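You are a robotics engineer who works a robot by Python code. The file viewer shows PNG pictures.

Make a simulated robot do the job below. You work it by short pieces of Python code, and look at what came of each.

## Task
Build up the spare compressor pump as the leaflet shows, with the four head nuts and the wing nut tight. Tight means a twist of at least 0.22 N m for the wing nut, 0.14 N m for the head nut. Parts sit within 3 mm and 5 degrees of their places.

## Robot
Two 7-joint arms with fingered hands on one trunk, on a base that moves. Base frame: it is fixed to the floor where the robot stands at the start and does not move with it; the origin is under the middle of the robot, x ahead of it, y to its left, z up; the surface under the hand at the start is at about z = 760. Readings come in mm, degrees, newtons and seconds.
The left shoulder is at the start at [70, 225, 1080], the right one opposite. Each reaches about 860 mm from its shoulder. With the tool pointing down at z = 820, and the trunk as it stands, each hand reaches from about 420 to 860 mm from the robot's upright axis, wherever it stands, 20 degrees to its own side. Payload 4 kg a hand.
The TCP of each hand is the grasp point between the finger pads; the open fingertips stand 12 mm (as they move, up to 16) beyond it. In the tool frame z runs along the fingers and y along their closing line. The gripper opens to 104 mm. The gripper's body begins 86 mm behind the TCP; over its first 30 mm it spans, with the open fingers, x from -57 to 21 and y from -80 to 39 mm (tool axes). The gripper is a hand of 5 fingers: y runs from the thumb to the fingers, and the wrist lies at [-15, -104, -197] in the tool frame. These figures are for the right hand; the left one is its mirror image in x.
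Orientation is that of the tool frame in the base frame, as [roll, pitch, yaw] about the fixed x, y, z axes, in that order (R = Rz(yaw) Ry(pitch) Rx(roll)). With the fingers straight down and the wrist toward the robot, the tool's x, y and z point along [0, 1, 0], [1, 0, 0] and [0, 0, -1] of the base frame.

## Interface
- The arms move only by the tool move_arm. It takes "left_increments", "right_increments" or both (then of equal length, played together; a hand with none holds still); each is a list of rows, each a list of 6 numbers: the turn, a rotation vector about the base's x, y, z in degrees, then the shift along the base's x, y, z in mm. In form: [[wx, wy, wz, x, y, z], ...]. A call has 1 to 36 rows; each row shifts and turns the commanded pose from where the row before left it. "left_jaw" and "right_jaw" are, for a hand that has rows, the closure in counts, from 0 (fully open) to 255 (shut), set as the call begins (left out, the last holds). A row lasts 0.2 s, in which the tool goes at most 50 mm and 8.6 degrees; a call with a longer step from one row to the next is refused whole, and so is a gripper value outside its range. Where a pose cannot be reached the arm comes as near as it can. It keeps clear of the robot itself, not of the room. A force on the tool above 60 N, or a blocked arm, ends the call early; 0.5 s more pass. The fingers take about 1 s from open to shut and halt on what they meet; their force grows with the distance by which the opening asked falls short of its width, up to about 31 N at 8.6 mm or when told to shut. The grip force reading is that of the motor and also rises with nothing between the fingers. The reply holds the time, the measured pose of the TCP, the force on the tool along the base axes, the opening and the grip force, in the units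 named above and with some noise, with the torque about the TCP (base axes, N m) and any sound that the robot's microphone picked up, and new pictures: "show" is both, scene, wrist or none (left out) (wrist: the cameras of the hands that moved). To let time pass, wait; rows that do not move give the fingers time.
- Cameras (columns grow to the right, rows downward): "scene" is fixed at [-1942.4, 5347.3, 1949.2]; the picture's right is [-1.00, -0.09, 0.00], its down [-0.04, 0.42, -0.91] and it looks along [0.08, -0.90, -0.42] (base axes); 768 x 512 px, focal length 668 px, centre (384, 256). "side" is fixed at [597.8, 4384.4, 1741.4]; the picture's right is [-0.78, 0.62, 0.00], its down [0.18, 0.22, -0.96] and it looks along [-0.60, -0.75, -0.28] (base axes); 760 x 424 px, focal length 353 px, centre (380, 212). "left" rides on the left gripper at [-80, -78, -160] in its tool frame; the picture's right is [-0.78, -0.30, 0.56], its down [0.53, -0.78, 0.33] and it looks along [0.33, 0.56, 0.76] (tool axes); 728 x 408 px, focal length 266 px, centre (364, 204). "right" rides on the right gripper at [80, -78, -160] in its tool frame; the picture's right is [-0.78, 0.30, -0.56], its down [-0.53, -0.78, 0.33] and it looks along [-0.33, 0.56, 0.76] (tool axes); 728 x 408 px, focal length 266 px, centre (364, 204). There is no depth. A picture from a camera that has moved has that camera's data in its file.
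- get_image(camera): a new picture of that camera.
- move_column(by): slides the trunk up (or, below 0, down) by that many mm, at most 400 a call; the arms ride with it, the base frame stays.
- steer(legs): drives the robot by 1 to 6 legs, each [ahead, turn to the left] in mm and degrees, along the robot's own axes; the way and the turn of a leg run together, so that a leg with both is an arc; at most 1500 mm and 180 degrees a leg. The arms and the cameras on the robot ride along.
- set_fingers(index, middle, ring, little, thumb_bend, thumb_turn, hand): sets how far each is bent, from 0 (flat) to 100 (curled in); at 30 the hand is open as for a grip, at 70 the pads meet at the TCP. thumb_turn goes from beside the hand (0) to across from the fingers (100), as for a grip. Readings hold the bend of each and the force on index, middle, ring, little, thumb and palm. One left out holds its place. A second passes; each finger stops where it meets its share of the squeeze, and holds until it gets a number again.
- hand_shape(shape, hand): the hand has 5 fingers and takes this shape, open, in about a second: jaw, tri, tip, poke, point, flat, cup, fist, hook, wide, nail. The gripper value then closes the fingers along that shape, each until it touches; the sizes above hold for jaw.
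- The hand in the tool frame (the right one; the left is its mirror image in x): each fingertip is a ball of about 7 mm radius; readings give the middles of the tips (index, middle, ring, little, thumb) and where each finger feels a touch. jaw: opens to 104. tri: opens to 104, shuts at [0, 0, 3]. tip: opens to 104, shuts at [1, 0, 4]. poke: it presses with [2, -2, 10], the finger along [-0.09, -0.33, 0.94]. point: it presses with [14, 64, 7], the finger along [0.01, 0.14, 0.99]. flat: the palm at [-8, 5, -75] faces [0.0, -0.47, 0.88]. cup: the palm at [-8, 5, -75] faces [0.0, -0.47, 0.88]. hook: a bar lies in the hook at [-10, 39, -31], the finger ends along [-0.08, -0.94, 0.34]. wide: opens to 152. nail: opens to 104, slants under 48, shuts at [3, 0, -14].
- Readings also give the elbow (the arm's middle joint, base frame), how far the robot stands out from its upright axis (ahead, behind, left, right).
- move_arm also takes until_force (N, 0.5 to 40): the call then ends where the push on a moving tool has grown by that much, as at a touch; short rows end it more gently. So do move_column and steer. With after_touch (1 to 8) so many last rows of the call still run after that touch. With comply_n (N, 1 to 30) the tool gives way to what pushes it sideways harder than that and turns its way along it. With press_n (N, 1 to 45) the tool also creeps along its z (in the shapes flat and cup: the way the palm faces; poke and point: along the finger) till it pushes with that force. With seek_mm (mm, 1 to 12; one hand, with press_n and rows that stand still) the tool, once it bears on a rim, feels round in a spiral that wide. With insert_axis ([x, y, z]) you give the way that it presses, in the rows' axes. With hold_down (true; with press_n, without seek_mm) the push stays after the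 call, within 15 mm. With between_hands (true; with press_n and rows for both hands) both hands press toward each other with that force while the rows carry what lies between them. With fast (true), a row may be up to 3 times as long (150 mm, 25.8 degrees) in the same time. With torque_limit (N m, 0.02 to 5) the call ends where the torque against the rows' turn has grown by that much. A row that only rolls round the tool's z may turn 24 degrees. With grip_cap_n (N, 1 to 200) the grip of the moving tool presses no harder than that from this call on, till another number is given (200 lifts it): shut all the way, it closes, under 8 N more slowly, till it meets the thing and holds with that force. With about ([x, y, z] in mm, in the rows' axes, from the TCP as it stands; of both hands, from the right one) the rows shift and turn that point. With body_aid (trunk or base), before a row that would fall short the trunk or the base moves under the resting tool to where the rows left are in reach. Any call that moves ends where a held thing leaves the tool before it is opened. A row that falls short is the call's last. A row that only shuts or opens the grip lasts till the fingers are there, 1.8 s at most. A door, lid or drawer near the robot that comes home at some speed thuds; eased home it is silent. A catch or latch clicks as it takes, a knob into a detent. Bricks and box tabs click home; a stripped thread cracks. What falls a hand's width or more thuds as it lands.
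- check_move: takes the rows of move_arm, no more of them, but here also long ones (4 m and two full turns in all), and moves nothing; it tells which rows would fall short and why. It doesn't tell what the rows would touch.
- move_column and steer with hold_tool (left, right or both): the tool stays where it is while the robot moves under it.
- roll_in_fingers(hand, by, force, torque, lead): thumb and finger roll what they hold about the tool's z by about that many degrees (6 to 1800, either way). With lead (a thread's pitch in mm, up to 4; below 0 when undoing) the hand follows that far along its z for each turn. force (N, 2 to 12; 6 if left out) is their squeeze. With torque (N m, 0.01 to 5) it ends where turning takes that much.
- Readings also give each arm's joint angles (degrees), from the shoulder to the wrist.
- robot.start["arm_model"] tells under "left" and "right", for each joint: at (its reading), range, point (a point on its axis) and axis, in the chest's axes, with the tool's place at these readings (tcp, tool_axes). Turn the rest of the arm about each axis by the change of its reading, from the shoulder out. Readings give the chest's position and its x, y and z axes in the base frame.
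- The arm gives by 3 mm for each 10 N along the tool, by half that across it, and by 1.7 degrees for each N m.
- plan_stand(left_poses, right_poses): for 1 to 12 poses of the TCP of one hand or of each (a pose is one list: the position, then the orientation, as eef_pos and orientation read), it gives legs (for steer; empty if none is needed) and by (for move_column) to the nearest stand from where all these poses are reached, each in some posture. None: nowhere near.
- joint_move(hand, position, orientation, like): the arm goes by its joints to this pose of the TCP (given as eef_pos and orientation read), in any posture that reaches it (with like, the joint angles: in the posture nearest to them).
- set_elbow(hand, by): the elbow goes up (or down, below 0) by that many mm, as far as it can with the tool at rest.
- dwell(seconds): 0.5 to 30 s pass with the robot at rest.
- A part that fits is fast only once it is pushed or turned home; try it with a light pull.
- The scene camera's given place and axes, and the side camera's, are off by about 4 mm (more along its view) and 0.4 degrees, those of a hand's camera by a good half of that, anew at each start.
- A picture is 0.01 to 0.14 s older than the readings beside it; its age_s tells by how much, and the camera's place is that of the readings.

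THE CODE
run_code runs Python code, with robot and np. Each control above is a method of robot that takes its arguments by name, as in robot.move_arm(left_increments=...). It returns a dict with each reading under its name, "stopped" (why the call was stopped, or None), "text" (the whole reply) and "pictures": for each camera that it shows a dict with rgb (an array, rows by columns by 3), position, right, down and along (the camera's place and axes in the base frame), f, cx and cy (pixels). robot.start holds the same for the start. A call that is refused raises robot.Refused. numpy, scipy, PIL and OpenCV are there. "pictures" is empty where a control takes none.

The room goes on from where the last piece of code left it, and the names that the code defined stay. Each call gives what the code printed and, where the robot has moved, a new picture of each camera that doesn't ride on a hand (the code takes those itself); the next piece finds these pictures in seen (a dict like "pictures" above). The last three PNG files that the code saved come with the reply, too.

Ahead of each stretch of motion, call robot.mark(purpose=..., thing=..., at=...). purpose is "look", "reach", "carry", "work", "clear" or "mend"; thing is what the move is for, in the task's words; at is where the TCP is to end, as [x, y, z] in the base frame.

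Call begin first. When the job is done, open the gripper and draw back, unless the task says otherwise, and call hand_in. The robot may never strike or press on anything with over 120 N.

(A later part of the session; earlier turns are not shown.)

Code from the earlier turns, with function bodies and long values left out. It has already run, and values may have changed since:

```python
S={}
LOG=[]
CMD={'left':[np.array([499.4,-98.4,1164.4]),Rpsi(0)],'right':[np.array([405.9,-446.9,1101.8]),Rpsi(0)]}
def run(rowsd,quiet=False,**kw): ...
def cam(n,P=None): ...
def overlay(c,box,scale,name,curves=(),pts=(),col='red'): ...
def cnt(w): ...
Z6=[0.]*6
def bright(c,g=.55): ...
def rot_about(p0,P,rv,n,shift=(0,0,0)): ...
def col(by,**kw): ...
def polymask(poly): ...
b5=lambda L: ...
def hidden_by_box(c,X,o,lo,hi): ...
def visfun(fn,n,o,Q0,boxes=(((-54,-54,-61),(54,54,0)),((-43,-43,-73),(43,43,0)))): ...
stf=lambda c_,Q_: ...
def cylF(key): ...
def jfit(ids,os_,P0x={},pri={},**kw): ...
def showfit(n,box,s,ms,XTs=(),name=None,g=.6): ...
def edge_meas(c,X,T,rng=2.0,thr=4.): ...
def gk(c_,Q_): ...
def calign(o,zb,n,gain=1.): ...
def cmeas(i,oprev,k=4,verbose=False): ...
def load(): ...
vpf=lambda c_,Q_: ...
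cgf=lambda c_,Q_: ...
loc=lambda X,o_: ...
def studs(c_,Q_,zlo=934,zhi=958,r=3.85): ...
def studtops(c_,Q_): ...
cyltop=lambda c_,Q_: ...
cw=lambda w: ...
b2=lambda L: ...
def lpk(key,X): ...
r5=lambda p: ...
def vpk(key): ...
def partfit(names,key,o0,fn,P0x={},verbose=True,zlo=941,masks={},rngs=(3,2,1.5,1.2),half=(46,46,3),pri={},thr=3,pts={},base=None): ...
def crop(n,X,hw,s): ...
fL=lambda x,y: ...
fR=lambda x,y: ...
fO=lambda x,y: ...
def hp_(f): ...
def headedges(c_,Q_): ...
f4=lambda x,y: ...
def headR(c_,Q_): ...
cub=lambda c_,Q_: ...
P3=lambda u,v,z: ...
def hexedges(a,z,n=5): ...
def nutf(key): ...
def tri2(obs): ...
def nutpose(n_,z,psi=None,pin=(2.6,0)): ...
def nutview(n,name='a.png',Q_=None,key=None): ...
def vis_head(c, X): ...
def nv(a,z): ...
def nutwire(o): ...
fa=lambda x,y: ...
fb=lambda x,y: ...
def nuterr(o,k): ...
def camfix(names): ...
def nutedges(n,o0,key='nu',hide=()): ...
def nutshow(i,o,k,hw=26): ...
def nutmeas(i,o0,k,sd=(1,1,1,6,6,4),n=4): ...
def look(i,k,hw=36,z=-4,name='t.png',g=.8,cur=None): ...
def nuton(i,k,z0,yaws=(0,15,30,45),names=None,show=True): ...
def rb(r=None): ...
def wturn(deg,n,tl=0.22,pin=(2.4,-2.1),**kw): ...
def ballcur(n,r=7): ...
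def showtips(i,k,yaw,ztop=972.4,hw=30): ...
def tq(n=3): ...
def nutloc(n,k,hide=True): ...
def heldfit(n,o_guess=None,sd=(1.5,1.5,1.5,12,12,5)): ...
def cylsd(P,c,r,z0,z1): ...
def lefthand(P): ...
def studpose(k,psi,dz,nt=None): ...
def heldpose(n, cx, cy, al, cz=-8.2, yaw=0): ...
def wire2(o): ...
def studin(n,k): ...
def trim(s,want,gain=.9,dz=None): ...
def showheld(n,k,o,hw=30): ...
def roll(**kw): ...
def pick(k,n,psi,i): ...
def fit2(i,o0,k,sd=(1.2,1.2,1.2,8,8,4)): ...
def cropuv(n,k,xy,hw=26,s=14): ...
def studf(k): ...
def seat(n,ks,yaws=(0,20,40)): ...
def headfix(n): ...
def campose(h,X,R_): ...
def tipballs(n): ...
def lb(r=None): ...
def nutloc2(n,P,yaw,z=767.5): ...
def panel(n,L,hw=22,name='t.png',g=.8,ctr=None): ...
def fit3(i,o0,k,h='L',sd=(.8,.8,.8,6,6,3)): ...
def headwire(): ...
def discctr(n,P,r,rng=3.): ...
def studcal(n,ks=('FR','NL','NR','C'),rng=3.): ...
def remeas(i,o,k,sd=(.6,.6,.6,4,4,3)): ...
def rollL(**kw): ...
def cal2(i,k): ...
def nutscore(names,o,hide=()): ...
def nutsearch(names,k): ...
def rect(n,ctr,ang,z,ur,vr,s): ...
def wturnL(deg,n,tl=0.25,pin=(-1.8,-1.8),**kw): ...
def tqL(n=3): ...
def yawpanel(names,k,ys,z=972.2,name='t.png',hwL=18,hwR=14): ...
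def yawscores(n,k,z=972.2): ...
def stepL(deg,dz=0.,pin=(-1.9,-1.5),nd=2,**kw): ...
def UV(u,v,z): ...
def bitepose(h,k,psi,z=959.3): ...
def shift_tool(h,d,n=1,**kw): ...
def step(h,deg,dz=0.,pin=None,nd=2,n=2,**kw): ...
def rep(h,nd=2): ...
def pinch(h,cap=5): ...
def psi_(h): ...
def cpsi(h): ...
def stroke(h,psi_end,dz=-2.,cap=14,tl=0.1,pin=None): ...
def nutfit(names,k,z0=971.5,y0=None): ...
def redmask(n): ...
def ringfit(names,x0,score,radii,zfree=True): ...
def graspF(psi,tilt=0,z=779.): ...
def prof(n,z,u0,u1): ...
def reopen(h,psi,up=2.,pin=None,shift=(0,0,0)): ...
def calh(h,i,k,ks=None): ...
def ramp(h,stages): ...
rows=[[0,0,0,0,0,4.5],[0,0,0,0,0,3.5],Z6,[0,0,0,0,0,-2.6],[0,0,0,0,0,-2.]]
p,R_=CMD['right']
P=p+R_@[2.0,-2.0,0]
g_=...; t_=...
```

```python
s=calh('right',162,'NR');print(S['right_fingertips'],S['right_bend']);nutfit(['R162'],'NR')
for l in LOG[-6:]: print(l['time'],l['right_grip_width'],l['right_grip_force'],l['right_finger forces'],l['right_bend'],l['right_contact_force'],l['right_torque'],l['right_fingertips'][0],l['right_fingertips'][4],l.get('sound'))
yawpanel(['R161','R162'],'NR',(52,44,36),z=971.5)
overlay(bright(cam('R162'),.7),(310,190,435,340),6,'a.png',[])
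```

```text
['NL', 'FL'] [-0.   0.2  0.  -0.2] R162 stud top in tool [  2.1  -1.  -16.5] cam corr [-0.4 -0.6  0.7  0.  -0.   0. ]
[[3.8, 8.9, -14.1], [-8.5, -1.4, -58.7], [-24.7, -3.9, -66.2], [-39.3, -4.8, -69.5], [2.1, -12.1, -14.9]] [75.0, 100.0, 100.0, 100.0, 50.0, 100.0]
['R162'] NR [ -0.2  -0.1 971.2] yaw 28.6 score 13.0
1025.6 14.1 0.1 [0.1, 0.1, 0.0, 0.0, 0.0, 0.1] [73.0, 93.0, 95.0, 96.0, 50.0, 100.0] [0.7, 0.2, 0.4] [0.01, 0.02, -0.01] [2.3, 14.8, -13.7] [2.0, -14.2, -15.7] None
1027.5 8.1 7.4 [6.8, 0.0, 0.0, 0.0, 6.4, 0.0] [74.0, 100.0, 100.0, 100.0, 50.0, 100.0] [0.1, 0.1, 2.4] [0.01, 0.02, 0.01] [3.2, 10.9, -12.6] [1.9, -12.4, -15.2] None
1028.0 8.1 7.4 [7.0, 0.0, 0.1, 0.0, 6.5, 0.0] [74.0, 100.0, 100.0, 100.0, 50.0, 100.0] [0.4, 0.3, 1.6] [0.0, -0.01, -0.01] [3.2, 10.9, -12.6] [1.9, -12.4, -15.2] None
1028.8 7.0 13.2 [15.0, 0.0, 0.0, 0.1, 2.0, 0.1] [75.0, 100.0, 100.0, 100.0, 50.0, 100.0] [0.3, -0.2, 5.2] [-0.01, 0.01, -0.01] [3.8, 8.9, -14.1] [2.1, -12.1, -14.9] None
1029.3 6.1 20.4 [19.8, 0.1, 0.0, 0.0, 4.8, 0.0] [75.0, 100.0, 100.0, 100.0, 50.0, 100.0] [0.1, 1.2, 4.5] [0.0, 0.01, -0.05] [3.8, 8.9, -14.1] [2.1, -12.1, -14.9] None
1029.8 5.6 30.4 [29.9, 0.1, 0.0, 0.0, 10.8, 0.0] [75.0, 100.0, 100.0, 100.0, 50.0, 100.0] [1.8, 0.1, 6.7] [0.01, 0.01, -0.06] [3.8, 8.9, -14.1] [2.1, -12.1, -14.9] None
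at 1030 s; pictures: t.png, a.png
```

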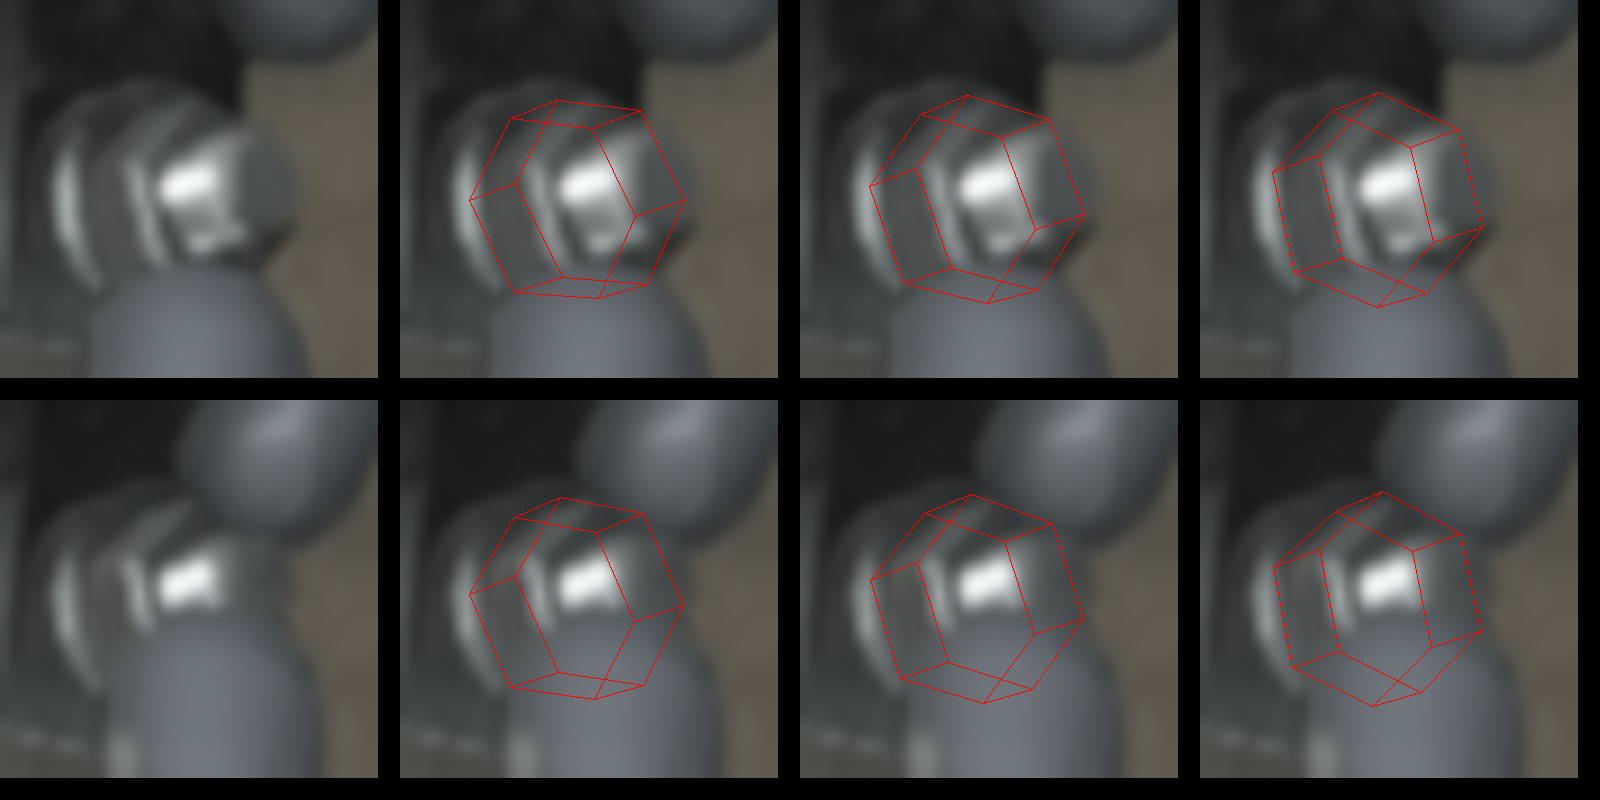

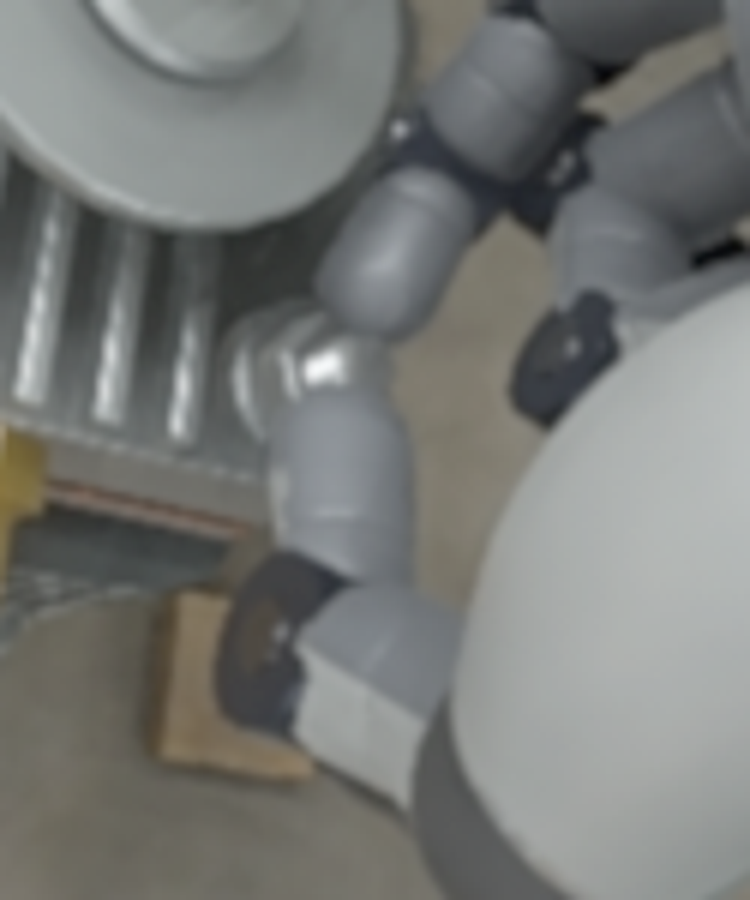

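```python
robot.mark(purpose='mend',thing='head nut 3',at=[503.5,-436,959.5])
p,R_=CMD['right'];print(np.round(p,1))
rows=[[0,0,0,0,0,3.5],[0,0,0,0,0,2.5],Z6,[0,0,0,0,0,-2.4],[0,0,0,0,0,-1.9]]
run({'right':rows},right_jaw=cnt(15.5),grip_cap_n=200,quiet=True);rep('right',0);print(S['right_fingertips'])
s=calh('right',163,'NR');nutfit(['R163'],'NR',y0=33);yawpanel(['R163'],'NR',(44,36,28),z=971.5)
```

```text
[ 504.9 -437.4  958. ]
  >> right joints allow a turn about the tool's z of: [120.0, -130.0]
psi -28 z 959.2 Tz [0.0] 0.000 Ftool [ 0.7 -0.2 -1. ] w 15.8 ff 0.0 0.1 I [0. 0. 0.] T [0. 0. 0.] gap 0.0 tips x 3.1 1.1 
[[3.1, 15.2, -14.0], [-8.4, -3.3, -48.3], [-24.8, -5.7, -57.4], [-37.6, -7.7, -64.1], [1.1, -16.3, -14.8]]
['NL', 'FL'] [-0.2  0.1  0.3 -0.1] R163 stud top in tool [  3.2  -1.3 -19.2] cam corr [-0.3 -0.5  0.7 -0.  -0.1 -0. ]
['R163'] NR [ -0.2  -0.1 971.6] yaw 28.1 score 17.2
at 1031 s; pictures: scene, side, t.png
```

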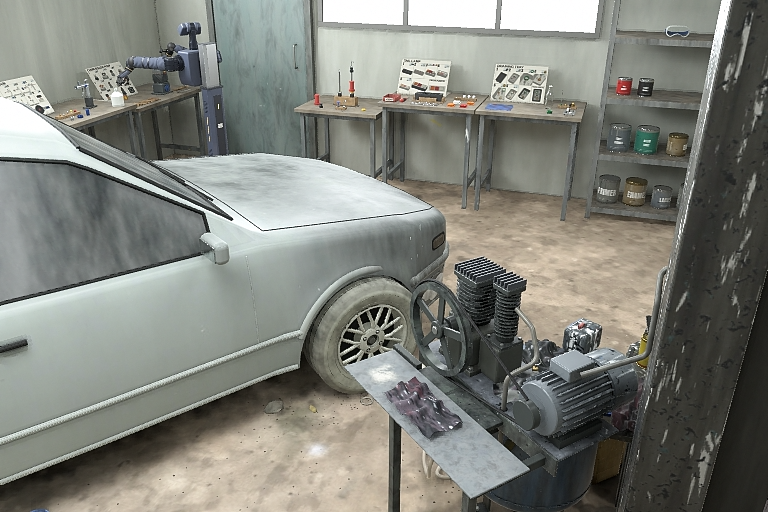

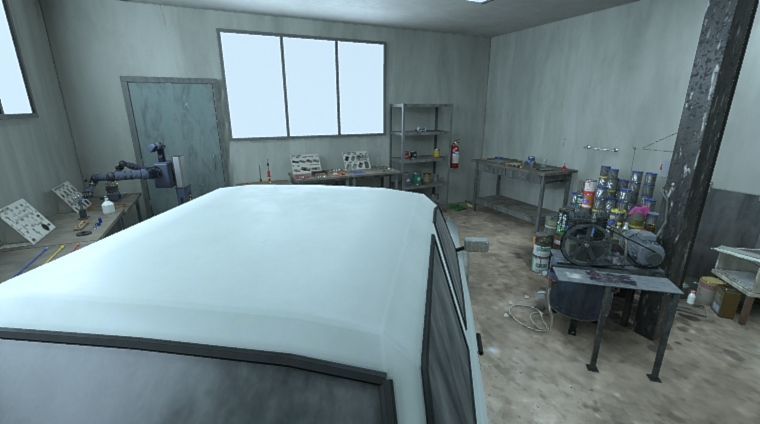

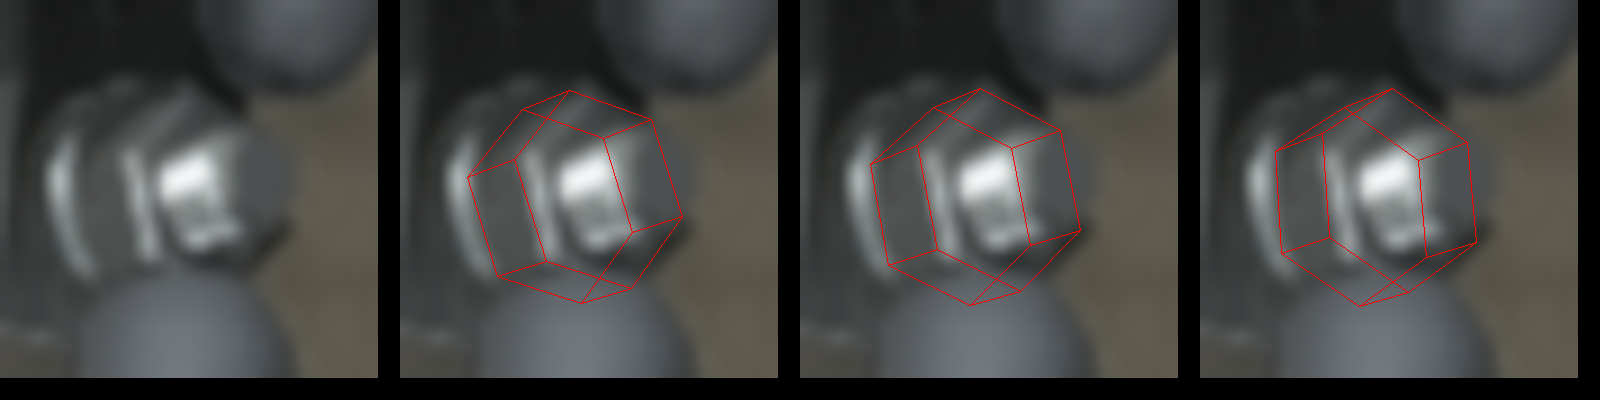

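```python
robot.mark(purpose='work',thing='head nut 3',at=[503.5,-436,959.5])
for w_,dz in((7.8,0),(4.4,-.8),(1.0,-.8)):
    run({'right':[Z6,[0,0,0,0,0,dz],Z6]},right_jaw=cnt(w_),quiet=True);t_,g_=rep('right',0)
    if g_<12 or abs(S['right_finger forces'][0]-S['right_finger forces'][4])>7: break
```

```text
>> left_mean force: [-0.05, 0.06, 0.1] | right_mean force: [-0.54, -0.22, 0.58] | right_touch: [[1.1, 5.5, -9.2], -, -, -, [1.6, -7.5, -10.9]] | right joints allow a turn about the tool's z of: [120.0, -130.0]
psi -28 z 960.4 Tz [-0.01] -0.010 Ftool [-0.4 -0.4 -0.6] w 9.5 ff 8.1 8.1 I [ 1.1  5.5 -9.2] T [  1.6  -7.5 -10.9] gap 13.0 tips x 3.3 1.9 
  >> right_touch: [[0.5, 6.0, -8.0], -, -, -, [2.0, -6.7, -9.9]] | right joints allow a turn about the tool's z of: [120.0, -130.0]
psi -28 z 960.5 Tz [0.0] 0.000 Ftool [-0.9  0.2 -2.5] w 8.5 ff 13.8 13.7 I [ 0.5  6.  -8. ] T [ 2.  -6.7 -9.9] gap 12.8 tips x 3.3 2.0 
  >> right_touch: [[1.9, 6.2, -8.9], -, -, -, [2.8, -6.9, -8.9]] | right joints allow a turn about the tool's z of: [120.0, -130.0]
psi -28 z 960.9 Tz [0.05] 0.050 Ftool [-1.  -0.7 -4.3] w 8.1 ff 23.9 25.4 I [ 1.9  6.2 -8.9] T [ 2.8 -6.9 -8.9] gap 13.1 tips x 3.5 3.2
at 1035 s; pictures: scene, side
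```

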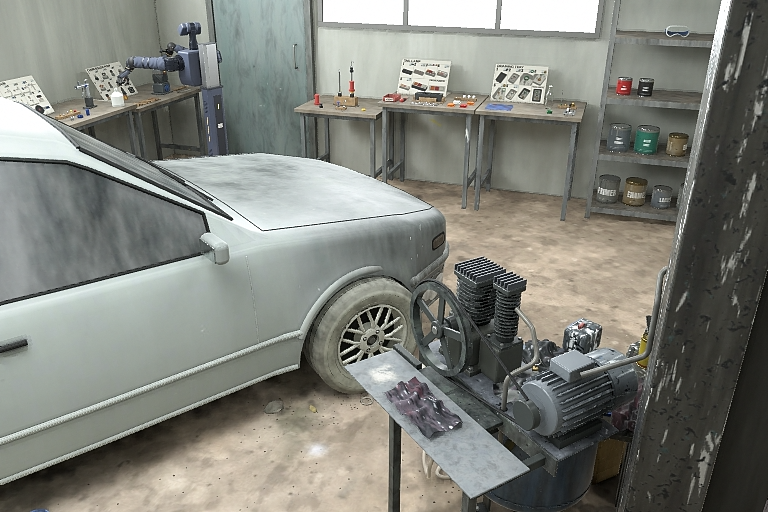

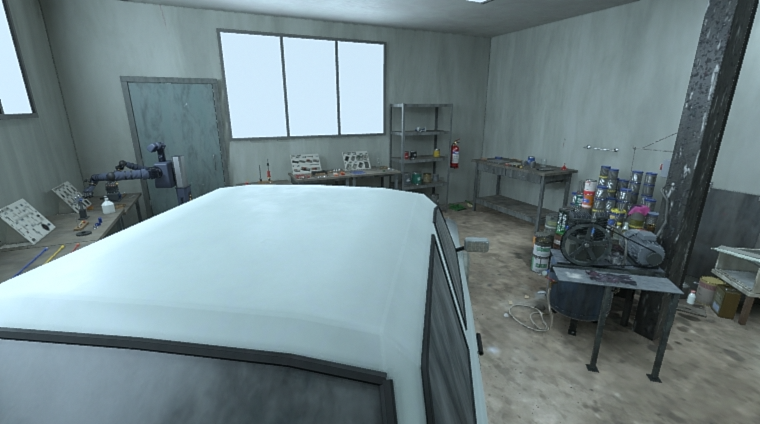

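```python
while g_>12 and t_<0.195 and cpsi('right')>-80:
    d=min(5 if t_<.1 else 3.5,cpsi('right')+83)
    t0=t_;t_,g_=step('right',d,nd=1 if t_<.1 else 3,n=2,pin=(2.3,-0.8),dz=-.2 if abs(S['right_contact_force'][2])<7 else 0)
    if t_<t0-.045: break
```

```text
psi -32 z 960.9 Tz [0.11, 0.13] 0.120 Ftool [ 0.7 -0.2 -4.1] w 8.0 ff 27.4 28.4 I [ 0.6  5.6 -8. ] T [ 4.4 -7.  -9.1] gap 13.2 tips x 4.1 1.7 
psi -36 z 960.3 Tz [0.16, 0.12, 0.15, 0.19] 0.155 Ftool [-0.3  0.7 -6. ] w 8.1 ff 28.6 29.2 I [ 1.2  5.9 -8. ] T [ 5.  -7.1 -9.1] gap 13.5 tips x 3.1 1.7 
psi -40 z 961.1 Tz [0.03, 0.02, 0.03, 0.05] 0.033 Ftool [-1.2 -1.  -8.8] w 4.6 ff 23.4 24.7 I [ 3.3  3.8 -9. ] T [ 4.1 -3.9 -9.3] gap 7.8 tips x 4.4 1.8
at 1040 s; pictures: scene, side
```

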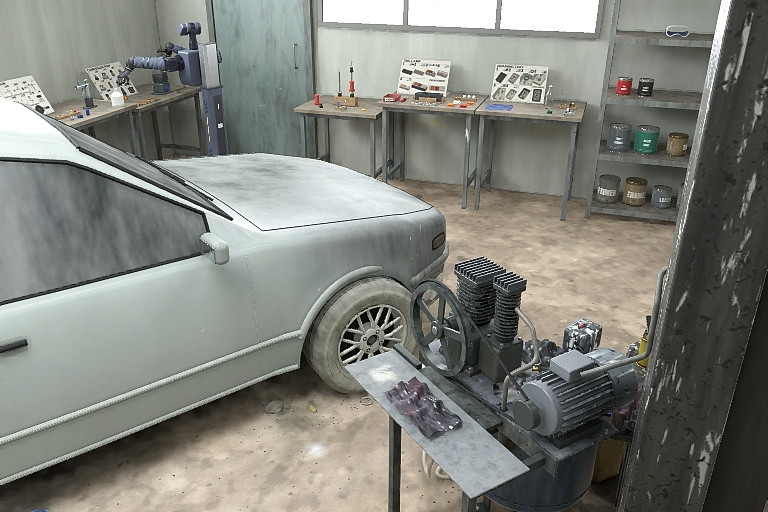

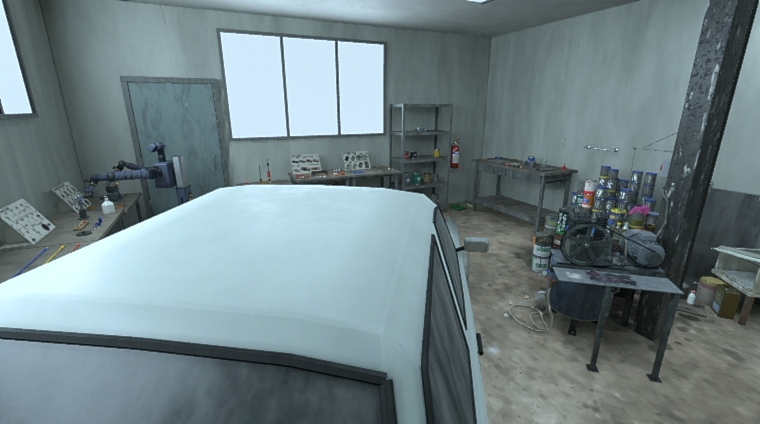

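```python
p,R_=CMD['right'];print(np.round(p,1));P=p+R_@[2.6,-1.0,0]
rows=[[0,0,0,0,0,4.5],[0,0,0,0,0,2.5],Z6]+rot_about(p,P,[0,0,7],2,shift=(0,0,-5.2))
run({'right':rows},right_jaw=cnt(15.5),quiet=True);rep('right',0);print(S['right_fingertips'],np.round(CMD['right'][0],1))
s=calh('right',164,'NR');nutfit(['R164'],'NR',y0=28);yawpanel(['R163','R164'],'NR',(38,32,26),z=971.5)
```

```text
[ 504.4 -437.2  957.5]
  >> right joints allow a turn about the tool's z of: [120.0, -130.0]
psi -33 z 959.1 Tz [-0.03] -0.030 Ftool [-0.2  0.   0.4] w 15.5 ff 0.0 0.1 I [0. 0. 0.] T [0. 0. 0.] gap 0.0 tips x 2.8 2.9 
[[2.8, 15.4, -14.2], [-9.0, -4.1, -48.5], [-25.1, -7.3, -56.1], [-36.6, -8.5, -62.0], [2.9, -16.2, -14.9]] [ 504.7 -437.3  959.3]
['NL', 'FL'] [-0.3  0.1  0.4 -0. ] R164 stud top in tool [  2.5  -1.5 -19.5] cam corr [-0.6 -1.1  0.3 -0.  -0.1 -0.1]
['R164'] NR [ -0.2   0.  971.3] yaw 24.4 score 18.6
at 1042 s; pictures: scene, side, t.png
```

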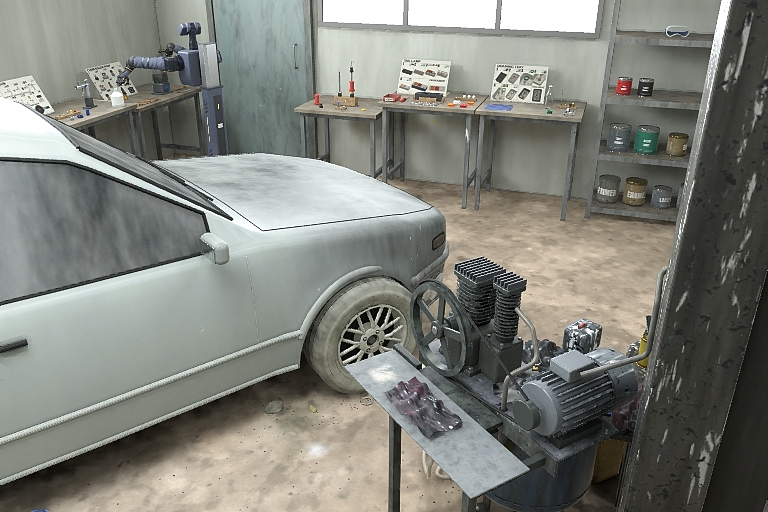

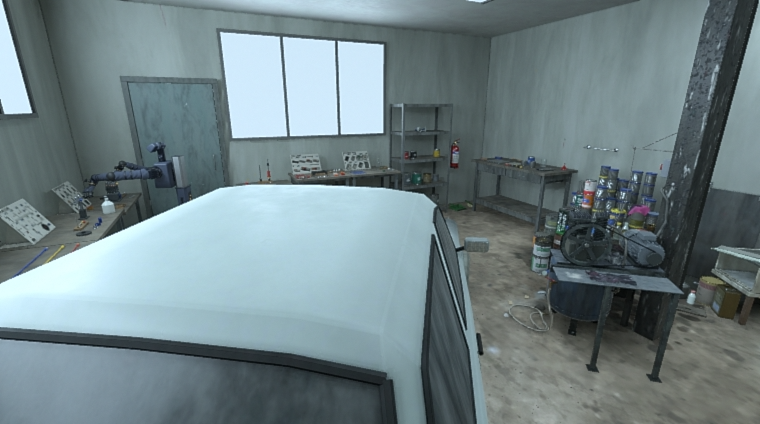

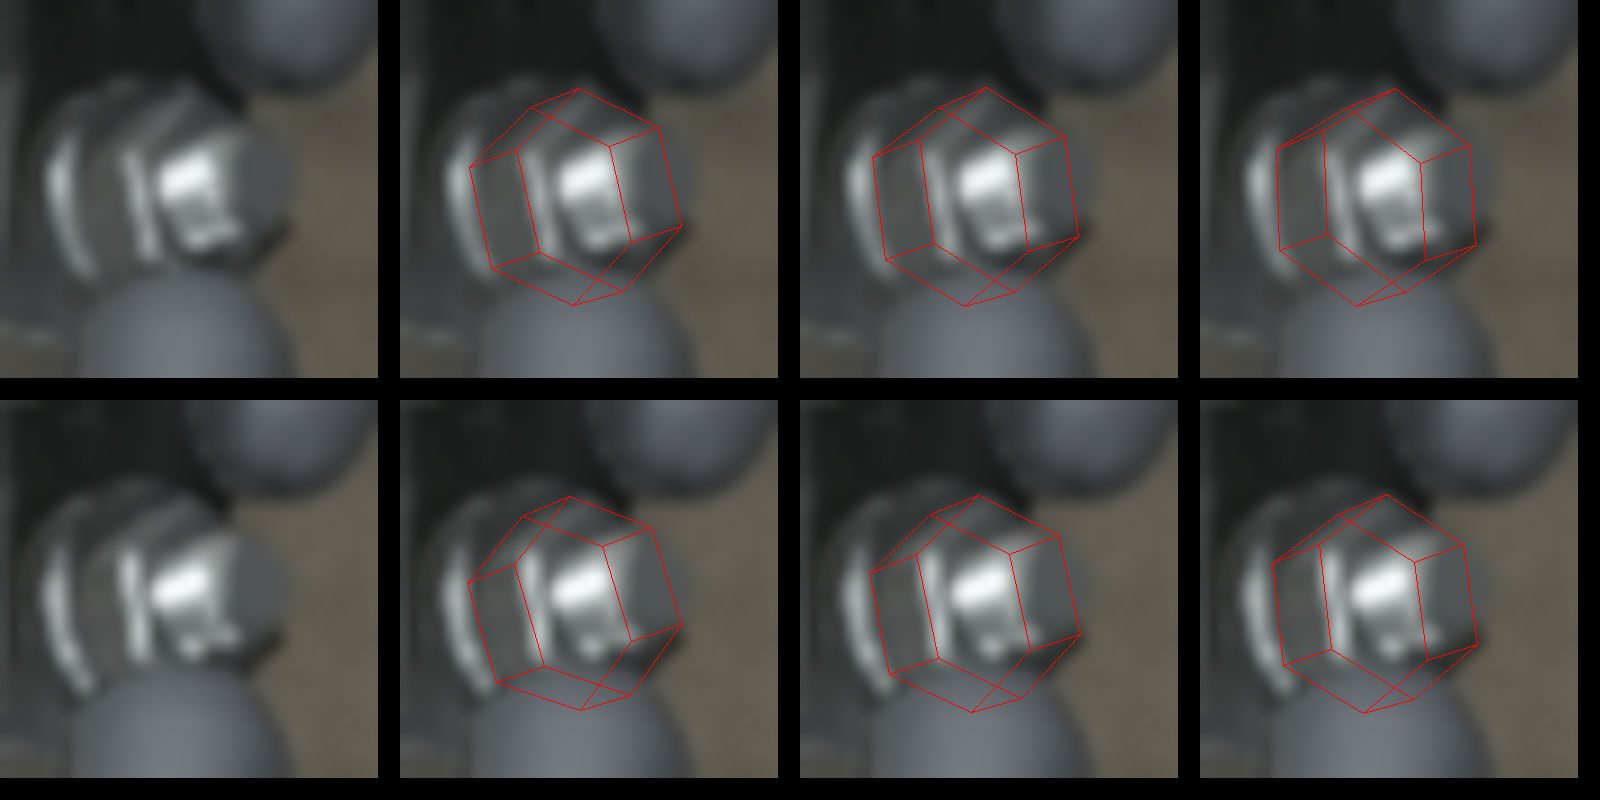

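```python
run({'right':rot_about(CMD['right'][0],CMD['right'][0]+CMD['right'][1]@[2.5,-1.5,0],[0,0,-3],1,shift=(0,0,-.7))},quiet=True)
for w_,dz in((7.8,0),(4.4,-1.),(1.0,-1.)):
    run({'right':[Z6,[0,0,0,0,0,dz],Z6]},right_jaw=cnt(w_),quiet=True);t_,g_=rep('right',0)
    if g_<12 or abs(S['right_finger forces'][0]-S['right_finger forces'][4])>7: g_=0;break
while g_>12 and t_<0.185 and cpsi('right')>-80:
    t0=t_;t_,g_=step('right',4 if t_<.09 else 2.5,nd=1 if t_<.09 else 3,n=2,pin=(2.4,-1.2),dz=-.3 if abs(S['right_contact_force'][2])<8 else 0)
    if t_<t0-.045: break
```

```text
>> right joints allow a turn about the tool's z of: [110.0, -130.0]
  >> left_mean force: [0.13, 0.07, -0.1] | right_mean force: [-0.27, 0.24, 2.58] | right_touch: [[3.5, 4.0, -9.2], -, -, -, -] | right joints allow a turn about the tool's z of: [110.0, -130.0]
psi -36 z 961.7 Tz [0.01] 0.010 Ftool [ 0.  -0.4 -2.6] w 7.3 ff 6.8 0.1 I [0. 0. 0.] T [0. 0. 0.] gap 0.0 tips x 4.4 1.7
at 1044 s; pictures: scene, side
```

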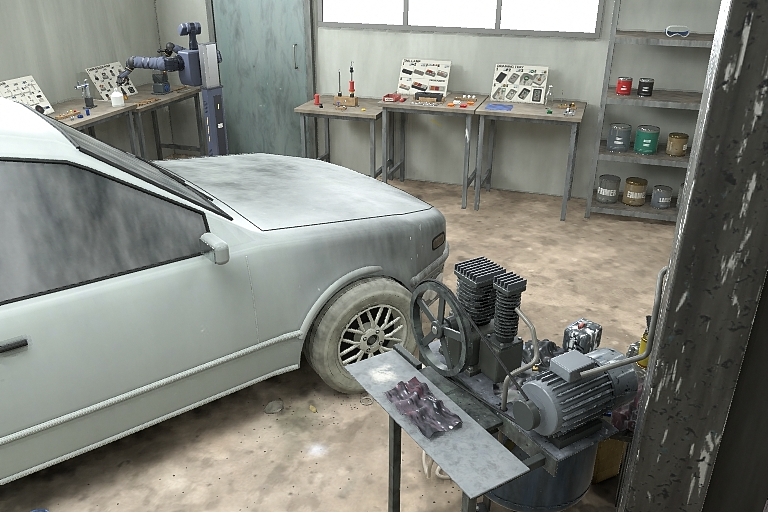

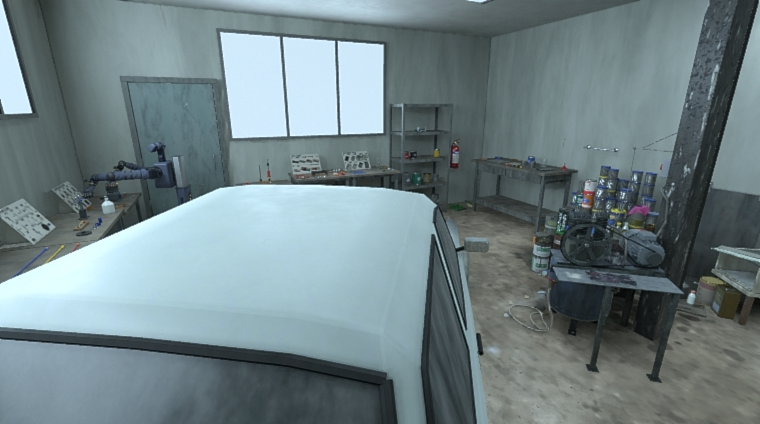

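```python
robot.mark(purpose='mend',thing='head nut 3',at=[503.5,-436,959.5])
p,R_=CMD['right'];print(np.round(p,1));P=p+R_@[2.5,-1.3,0]
rows=[[0,0,0,0,0,3.5],[0,0,0,0,0,1.5],Z6]+rot_about(p,P,[0,0,1],2,shift=(0,0,959.7-p[2]-5))
run({'right':rows},right_jaw=cnt(15.5),quiet=True);rep('right',0);print(S['right_fingertips'],np.round(CMD['right'][0],1))
s=calh('right',165,'NR');nutfit(['R165'],'NR',y0=28);yawpanel(['R164','R165'],'NR',(38,32,26),z=971.5)
```

```text
[ 504.6 -437.3  958.6]
  >> right joints allow a turn about the tool's z of: [110.0, -130.0]
psi -35 z 959.4 Tz [0.01] 0.010 Ftool [ 0.2 -0.1  0.3] w 16.3 ff 0.0 0.1 I [0. 0. 0.] T [0. 0. 0.] gap 0.0 tips x 3.0 2.1 
[[3.0, 15.0, -14.5], [-9.8, -3.9, -47.3], [-24.1, -6.6, -53.9], [-36.8, -8.9, -61.9], [2.1, -16.7, -14.9]] [ 504.6 -437.3  959.7]
['NL', 'FL'] [-0.2  0.   0.3 -0.1] R165 stud top in tool [  2.4  -0.8 -18.8] cam corr [ 0.7 -0.6  0.7  0.  -0.  -0.1]
['R165'] NR [ -0.2   0.1 971.2] yaw 27.2 score 17.7
at 1046 s; pictures: scene, side, t.png
```

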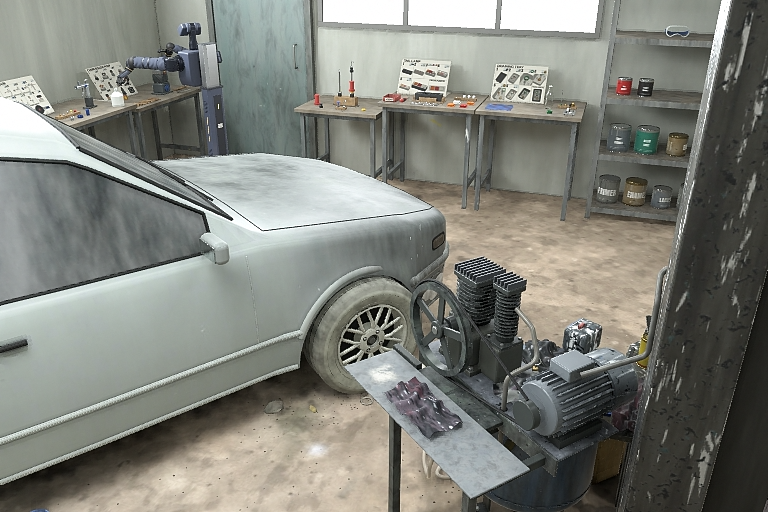

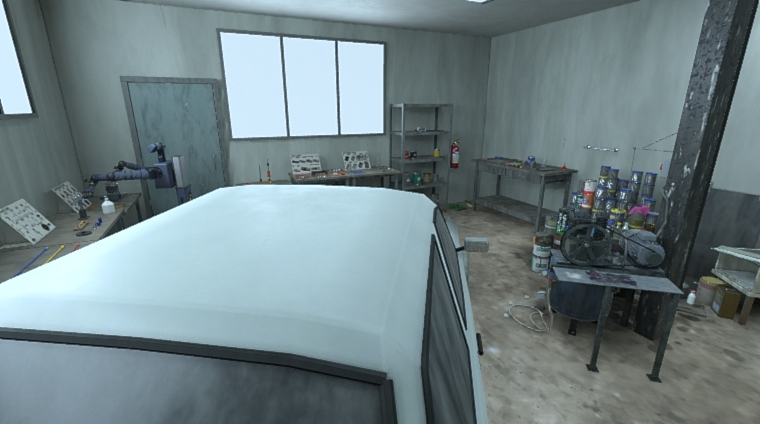

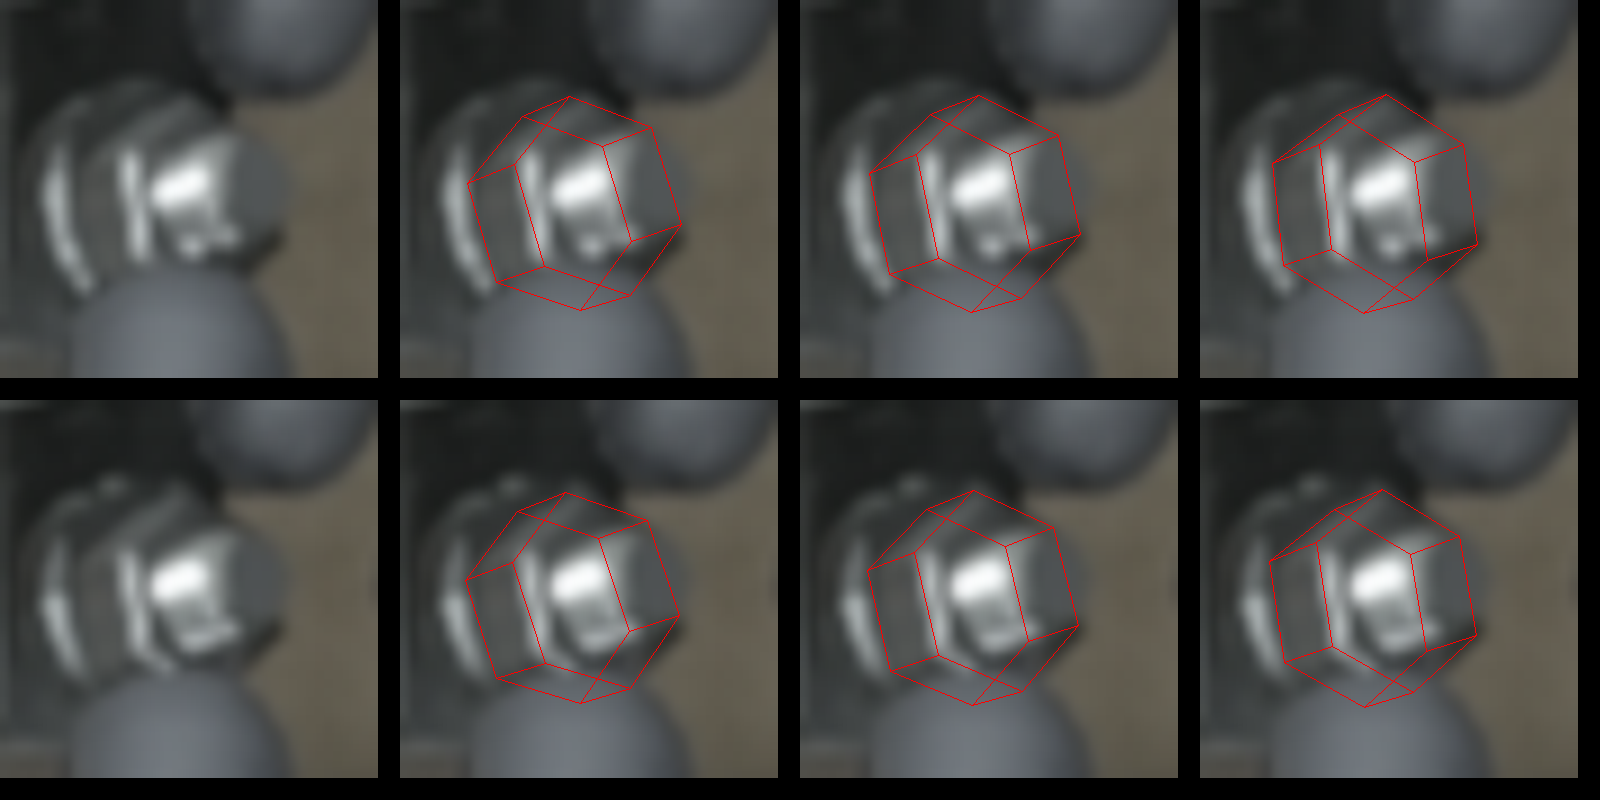

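```python
robot.mark(purpose='work',thing='head nut 3',at=[503.5,-436,959.5])
for w_,dz in((7.8,0),(4.4,-.9),(1.0,-.9)):
    run({'right':[Z6,[0,0,0,0,0,dz],Z6]},right_jaw=cnt(w_),quiet=True);t_,g_=rep('right',0)
    if g_<12 or abs(S['right_finger forces'][0]-S['right_finger forces'][4])>7: g_=0;break
while g_>12 and t_<0.185 and cpsi('right')>-80:
    t0=t_;t_,g_=step('right',4 if t_<.09 else 2.,nd=1 if t_<.09 else 3,n=2,pin=(2.4,-0.8),dz=-.3 if abs(S['right_contact_force'][2])<8 else 0)
    if t_<t0-.045: break
```

```text
>> left_mean force: [0.02, 0.03, 0.01] | right_mean force: [-0.93, 0.04, 1.16] | right_touch: [[-0.1, 7.1, -8.3], -, -, -, [0.7, -7.4, -9.0]] | right joints allow a turn about the tool's z of: [110.0, -130.0]
psi -35 z 961.6 Tz [0.01] 0.010 Ftool [-0.5 -0.8 -1.2] w 9.5 ff 9.9 11.7 I [-0.1  7.1 -8.3] T [ 0.7 -7.4 -9. ] gap 14.5 tips x 4.1 2.2 
  >> right_touch: [[0.3, 6.1, -8.5], -, -, -, [0.4, -7.7, -8.7]] | right joints allow a turn about the tool's z of: [110.0, -130.0]
psi -35 z 961.4 Tz [0.02] 0.020 Ftool [-0.8  0.3 -4.6] w 9.5 ff 16.6 17.7 I [ 0.3  6.1 -8.5] T [ 0.4 -7.7 -8.7] gap 13.8 tips x 3.2 1.5 
  >> right_touch: [[-0.3, 5.6, -7.9], -, -, -, [4.3, -7.2, -9.2]] | right joints allow a turn about the tool's z of: [110.0, -130.0]
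psi -35 z 961.6 Tz [0.05] 0.050 Ftool [-2.9 -1.8 -6.7] w 9.1 ff 25.6 13.0 I [-0.3  5.6 -7.9] T [ 4.3 -7.2 -9.2] gap 13.6 tips x 5.3 3.3
at 1049 s; pictures: scene, side
```

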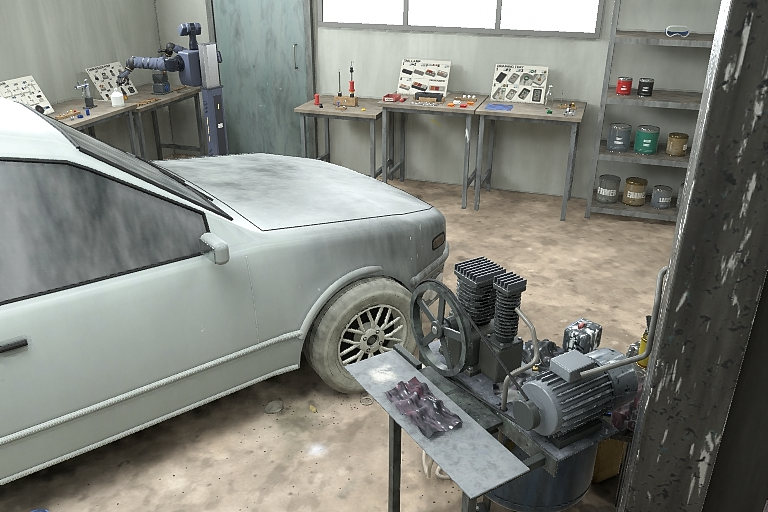

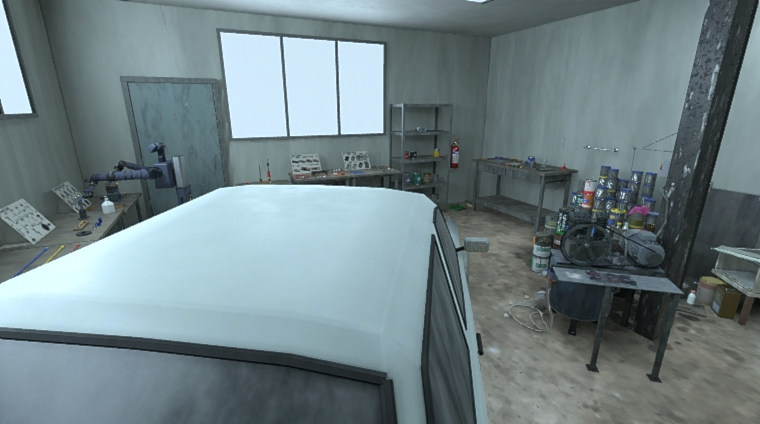

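```python
t_,g_=0.05,13.6
while g_>12 and t_<0.185 and cpsi('right')>-80:
    t0=t_;t_,g_=step('right',3.5 if t_<.09 else 2.,nd=1 if t_<.09 else 3,n=2,pin=(2.4,-0.8),dz=-.3 if abs(S['right_contact_force'][2])<8 else 0)
    if t_<t0-.045: break
```

```text
psi -38 z 962.3 Tz [0.01, 0.02] 0.015 Ftool [-1.7 -3.  -7.5] w 3.8 ff 22.4 24.8 I [ 2.6  2.7 -9.4] T [ 4.2 -4.3 -9.4] gap 7.2 tips x 3.8 4.1
at 1050 s; pictures: scene, side
```

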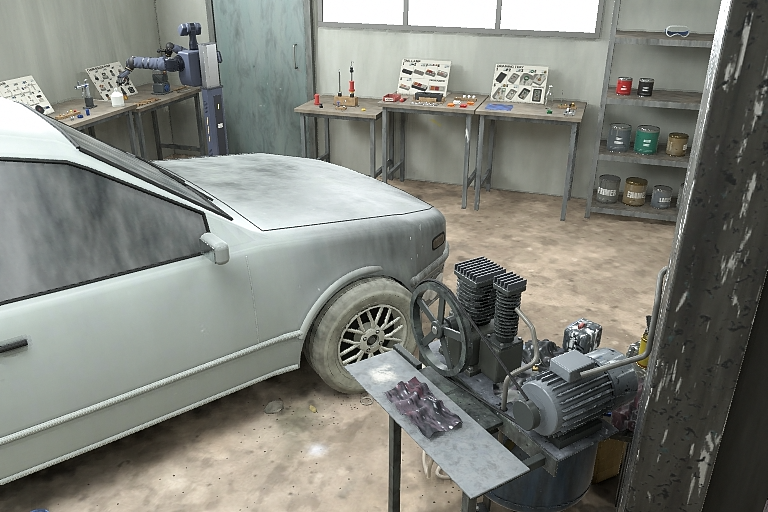

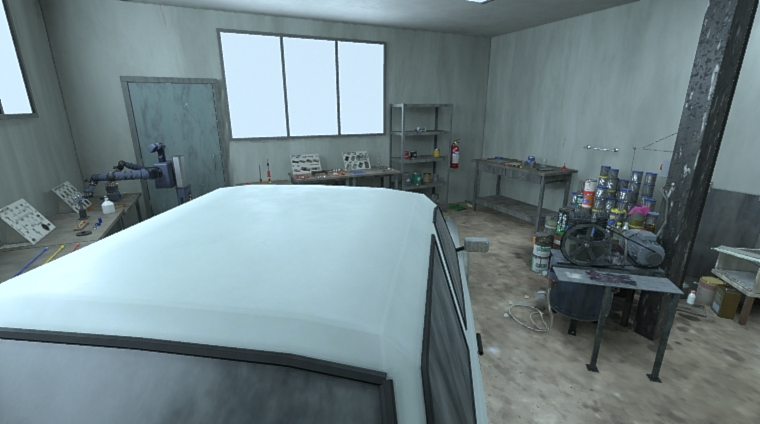

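```python
robot.mark(purpose='mend',thing='head nut 3',at=[503.5,-436,959.5])
p,R_=CMD['right'];print(np.round(p,1));P=p+R_@[2.5,-1.0,0]
rows=[[0,0,0,0,0,4.5],[0,0,0,0,0,2.],Z6]+rot_about(p,P,[0,0,2.5],2,shift=(0,0,961.3-p[2]-6.5))
run({'right':rows},right_jaw=cnt(15.3),quiet=True);rep('right',0);print(S['right_fingertips'],np.round(CMD['right'][0],1))
s=calh('right',166,'NR');nutfit(['R166'],'NR',y0=28);yawpanel(['R165','R166'],'NR',(38,32,26),z=971.5)
```

```text
[ 504.5 -437.3  957.6]
  >> right joints allow a turn about the tool's z of: [120.0, -130.0]
psi -36 z 961.0 Tz [0.0] 0.000 Ftool [-0.6 -0.4  0.2] w 16.2 ff 0.1 0.0 I [0. 0. 0.] T [0. 0. 0.] gap 0.0 tips x 3.0 3.0 
[[3.0, 15.3, -14.5], [-9.4, -3.7, -48.1], [-25.4, -8.3, -58.2], [-35.9, -9.1, -62.9], [3.0, -15.2, -15.0]] [ 504.6 -437.3  961.3]
['NL', 'FL'] [-0.2  0.1  0.3 -0.1] R166 stud top in tool [  3.   -1.1 -16.8] cam corr [-0.4 -1.1  0.9  0.  -0.1 -0.1]
['R166'] NR [ -0.    0.  971.2] yaw 19.0 score 15.8
at 1051 s; pictures: scene, side, t.png
```

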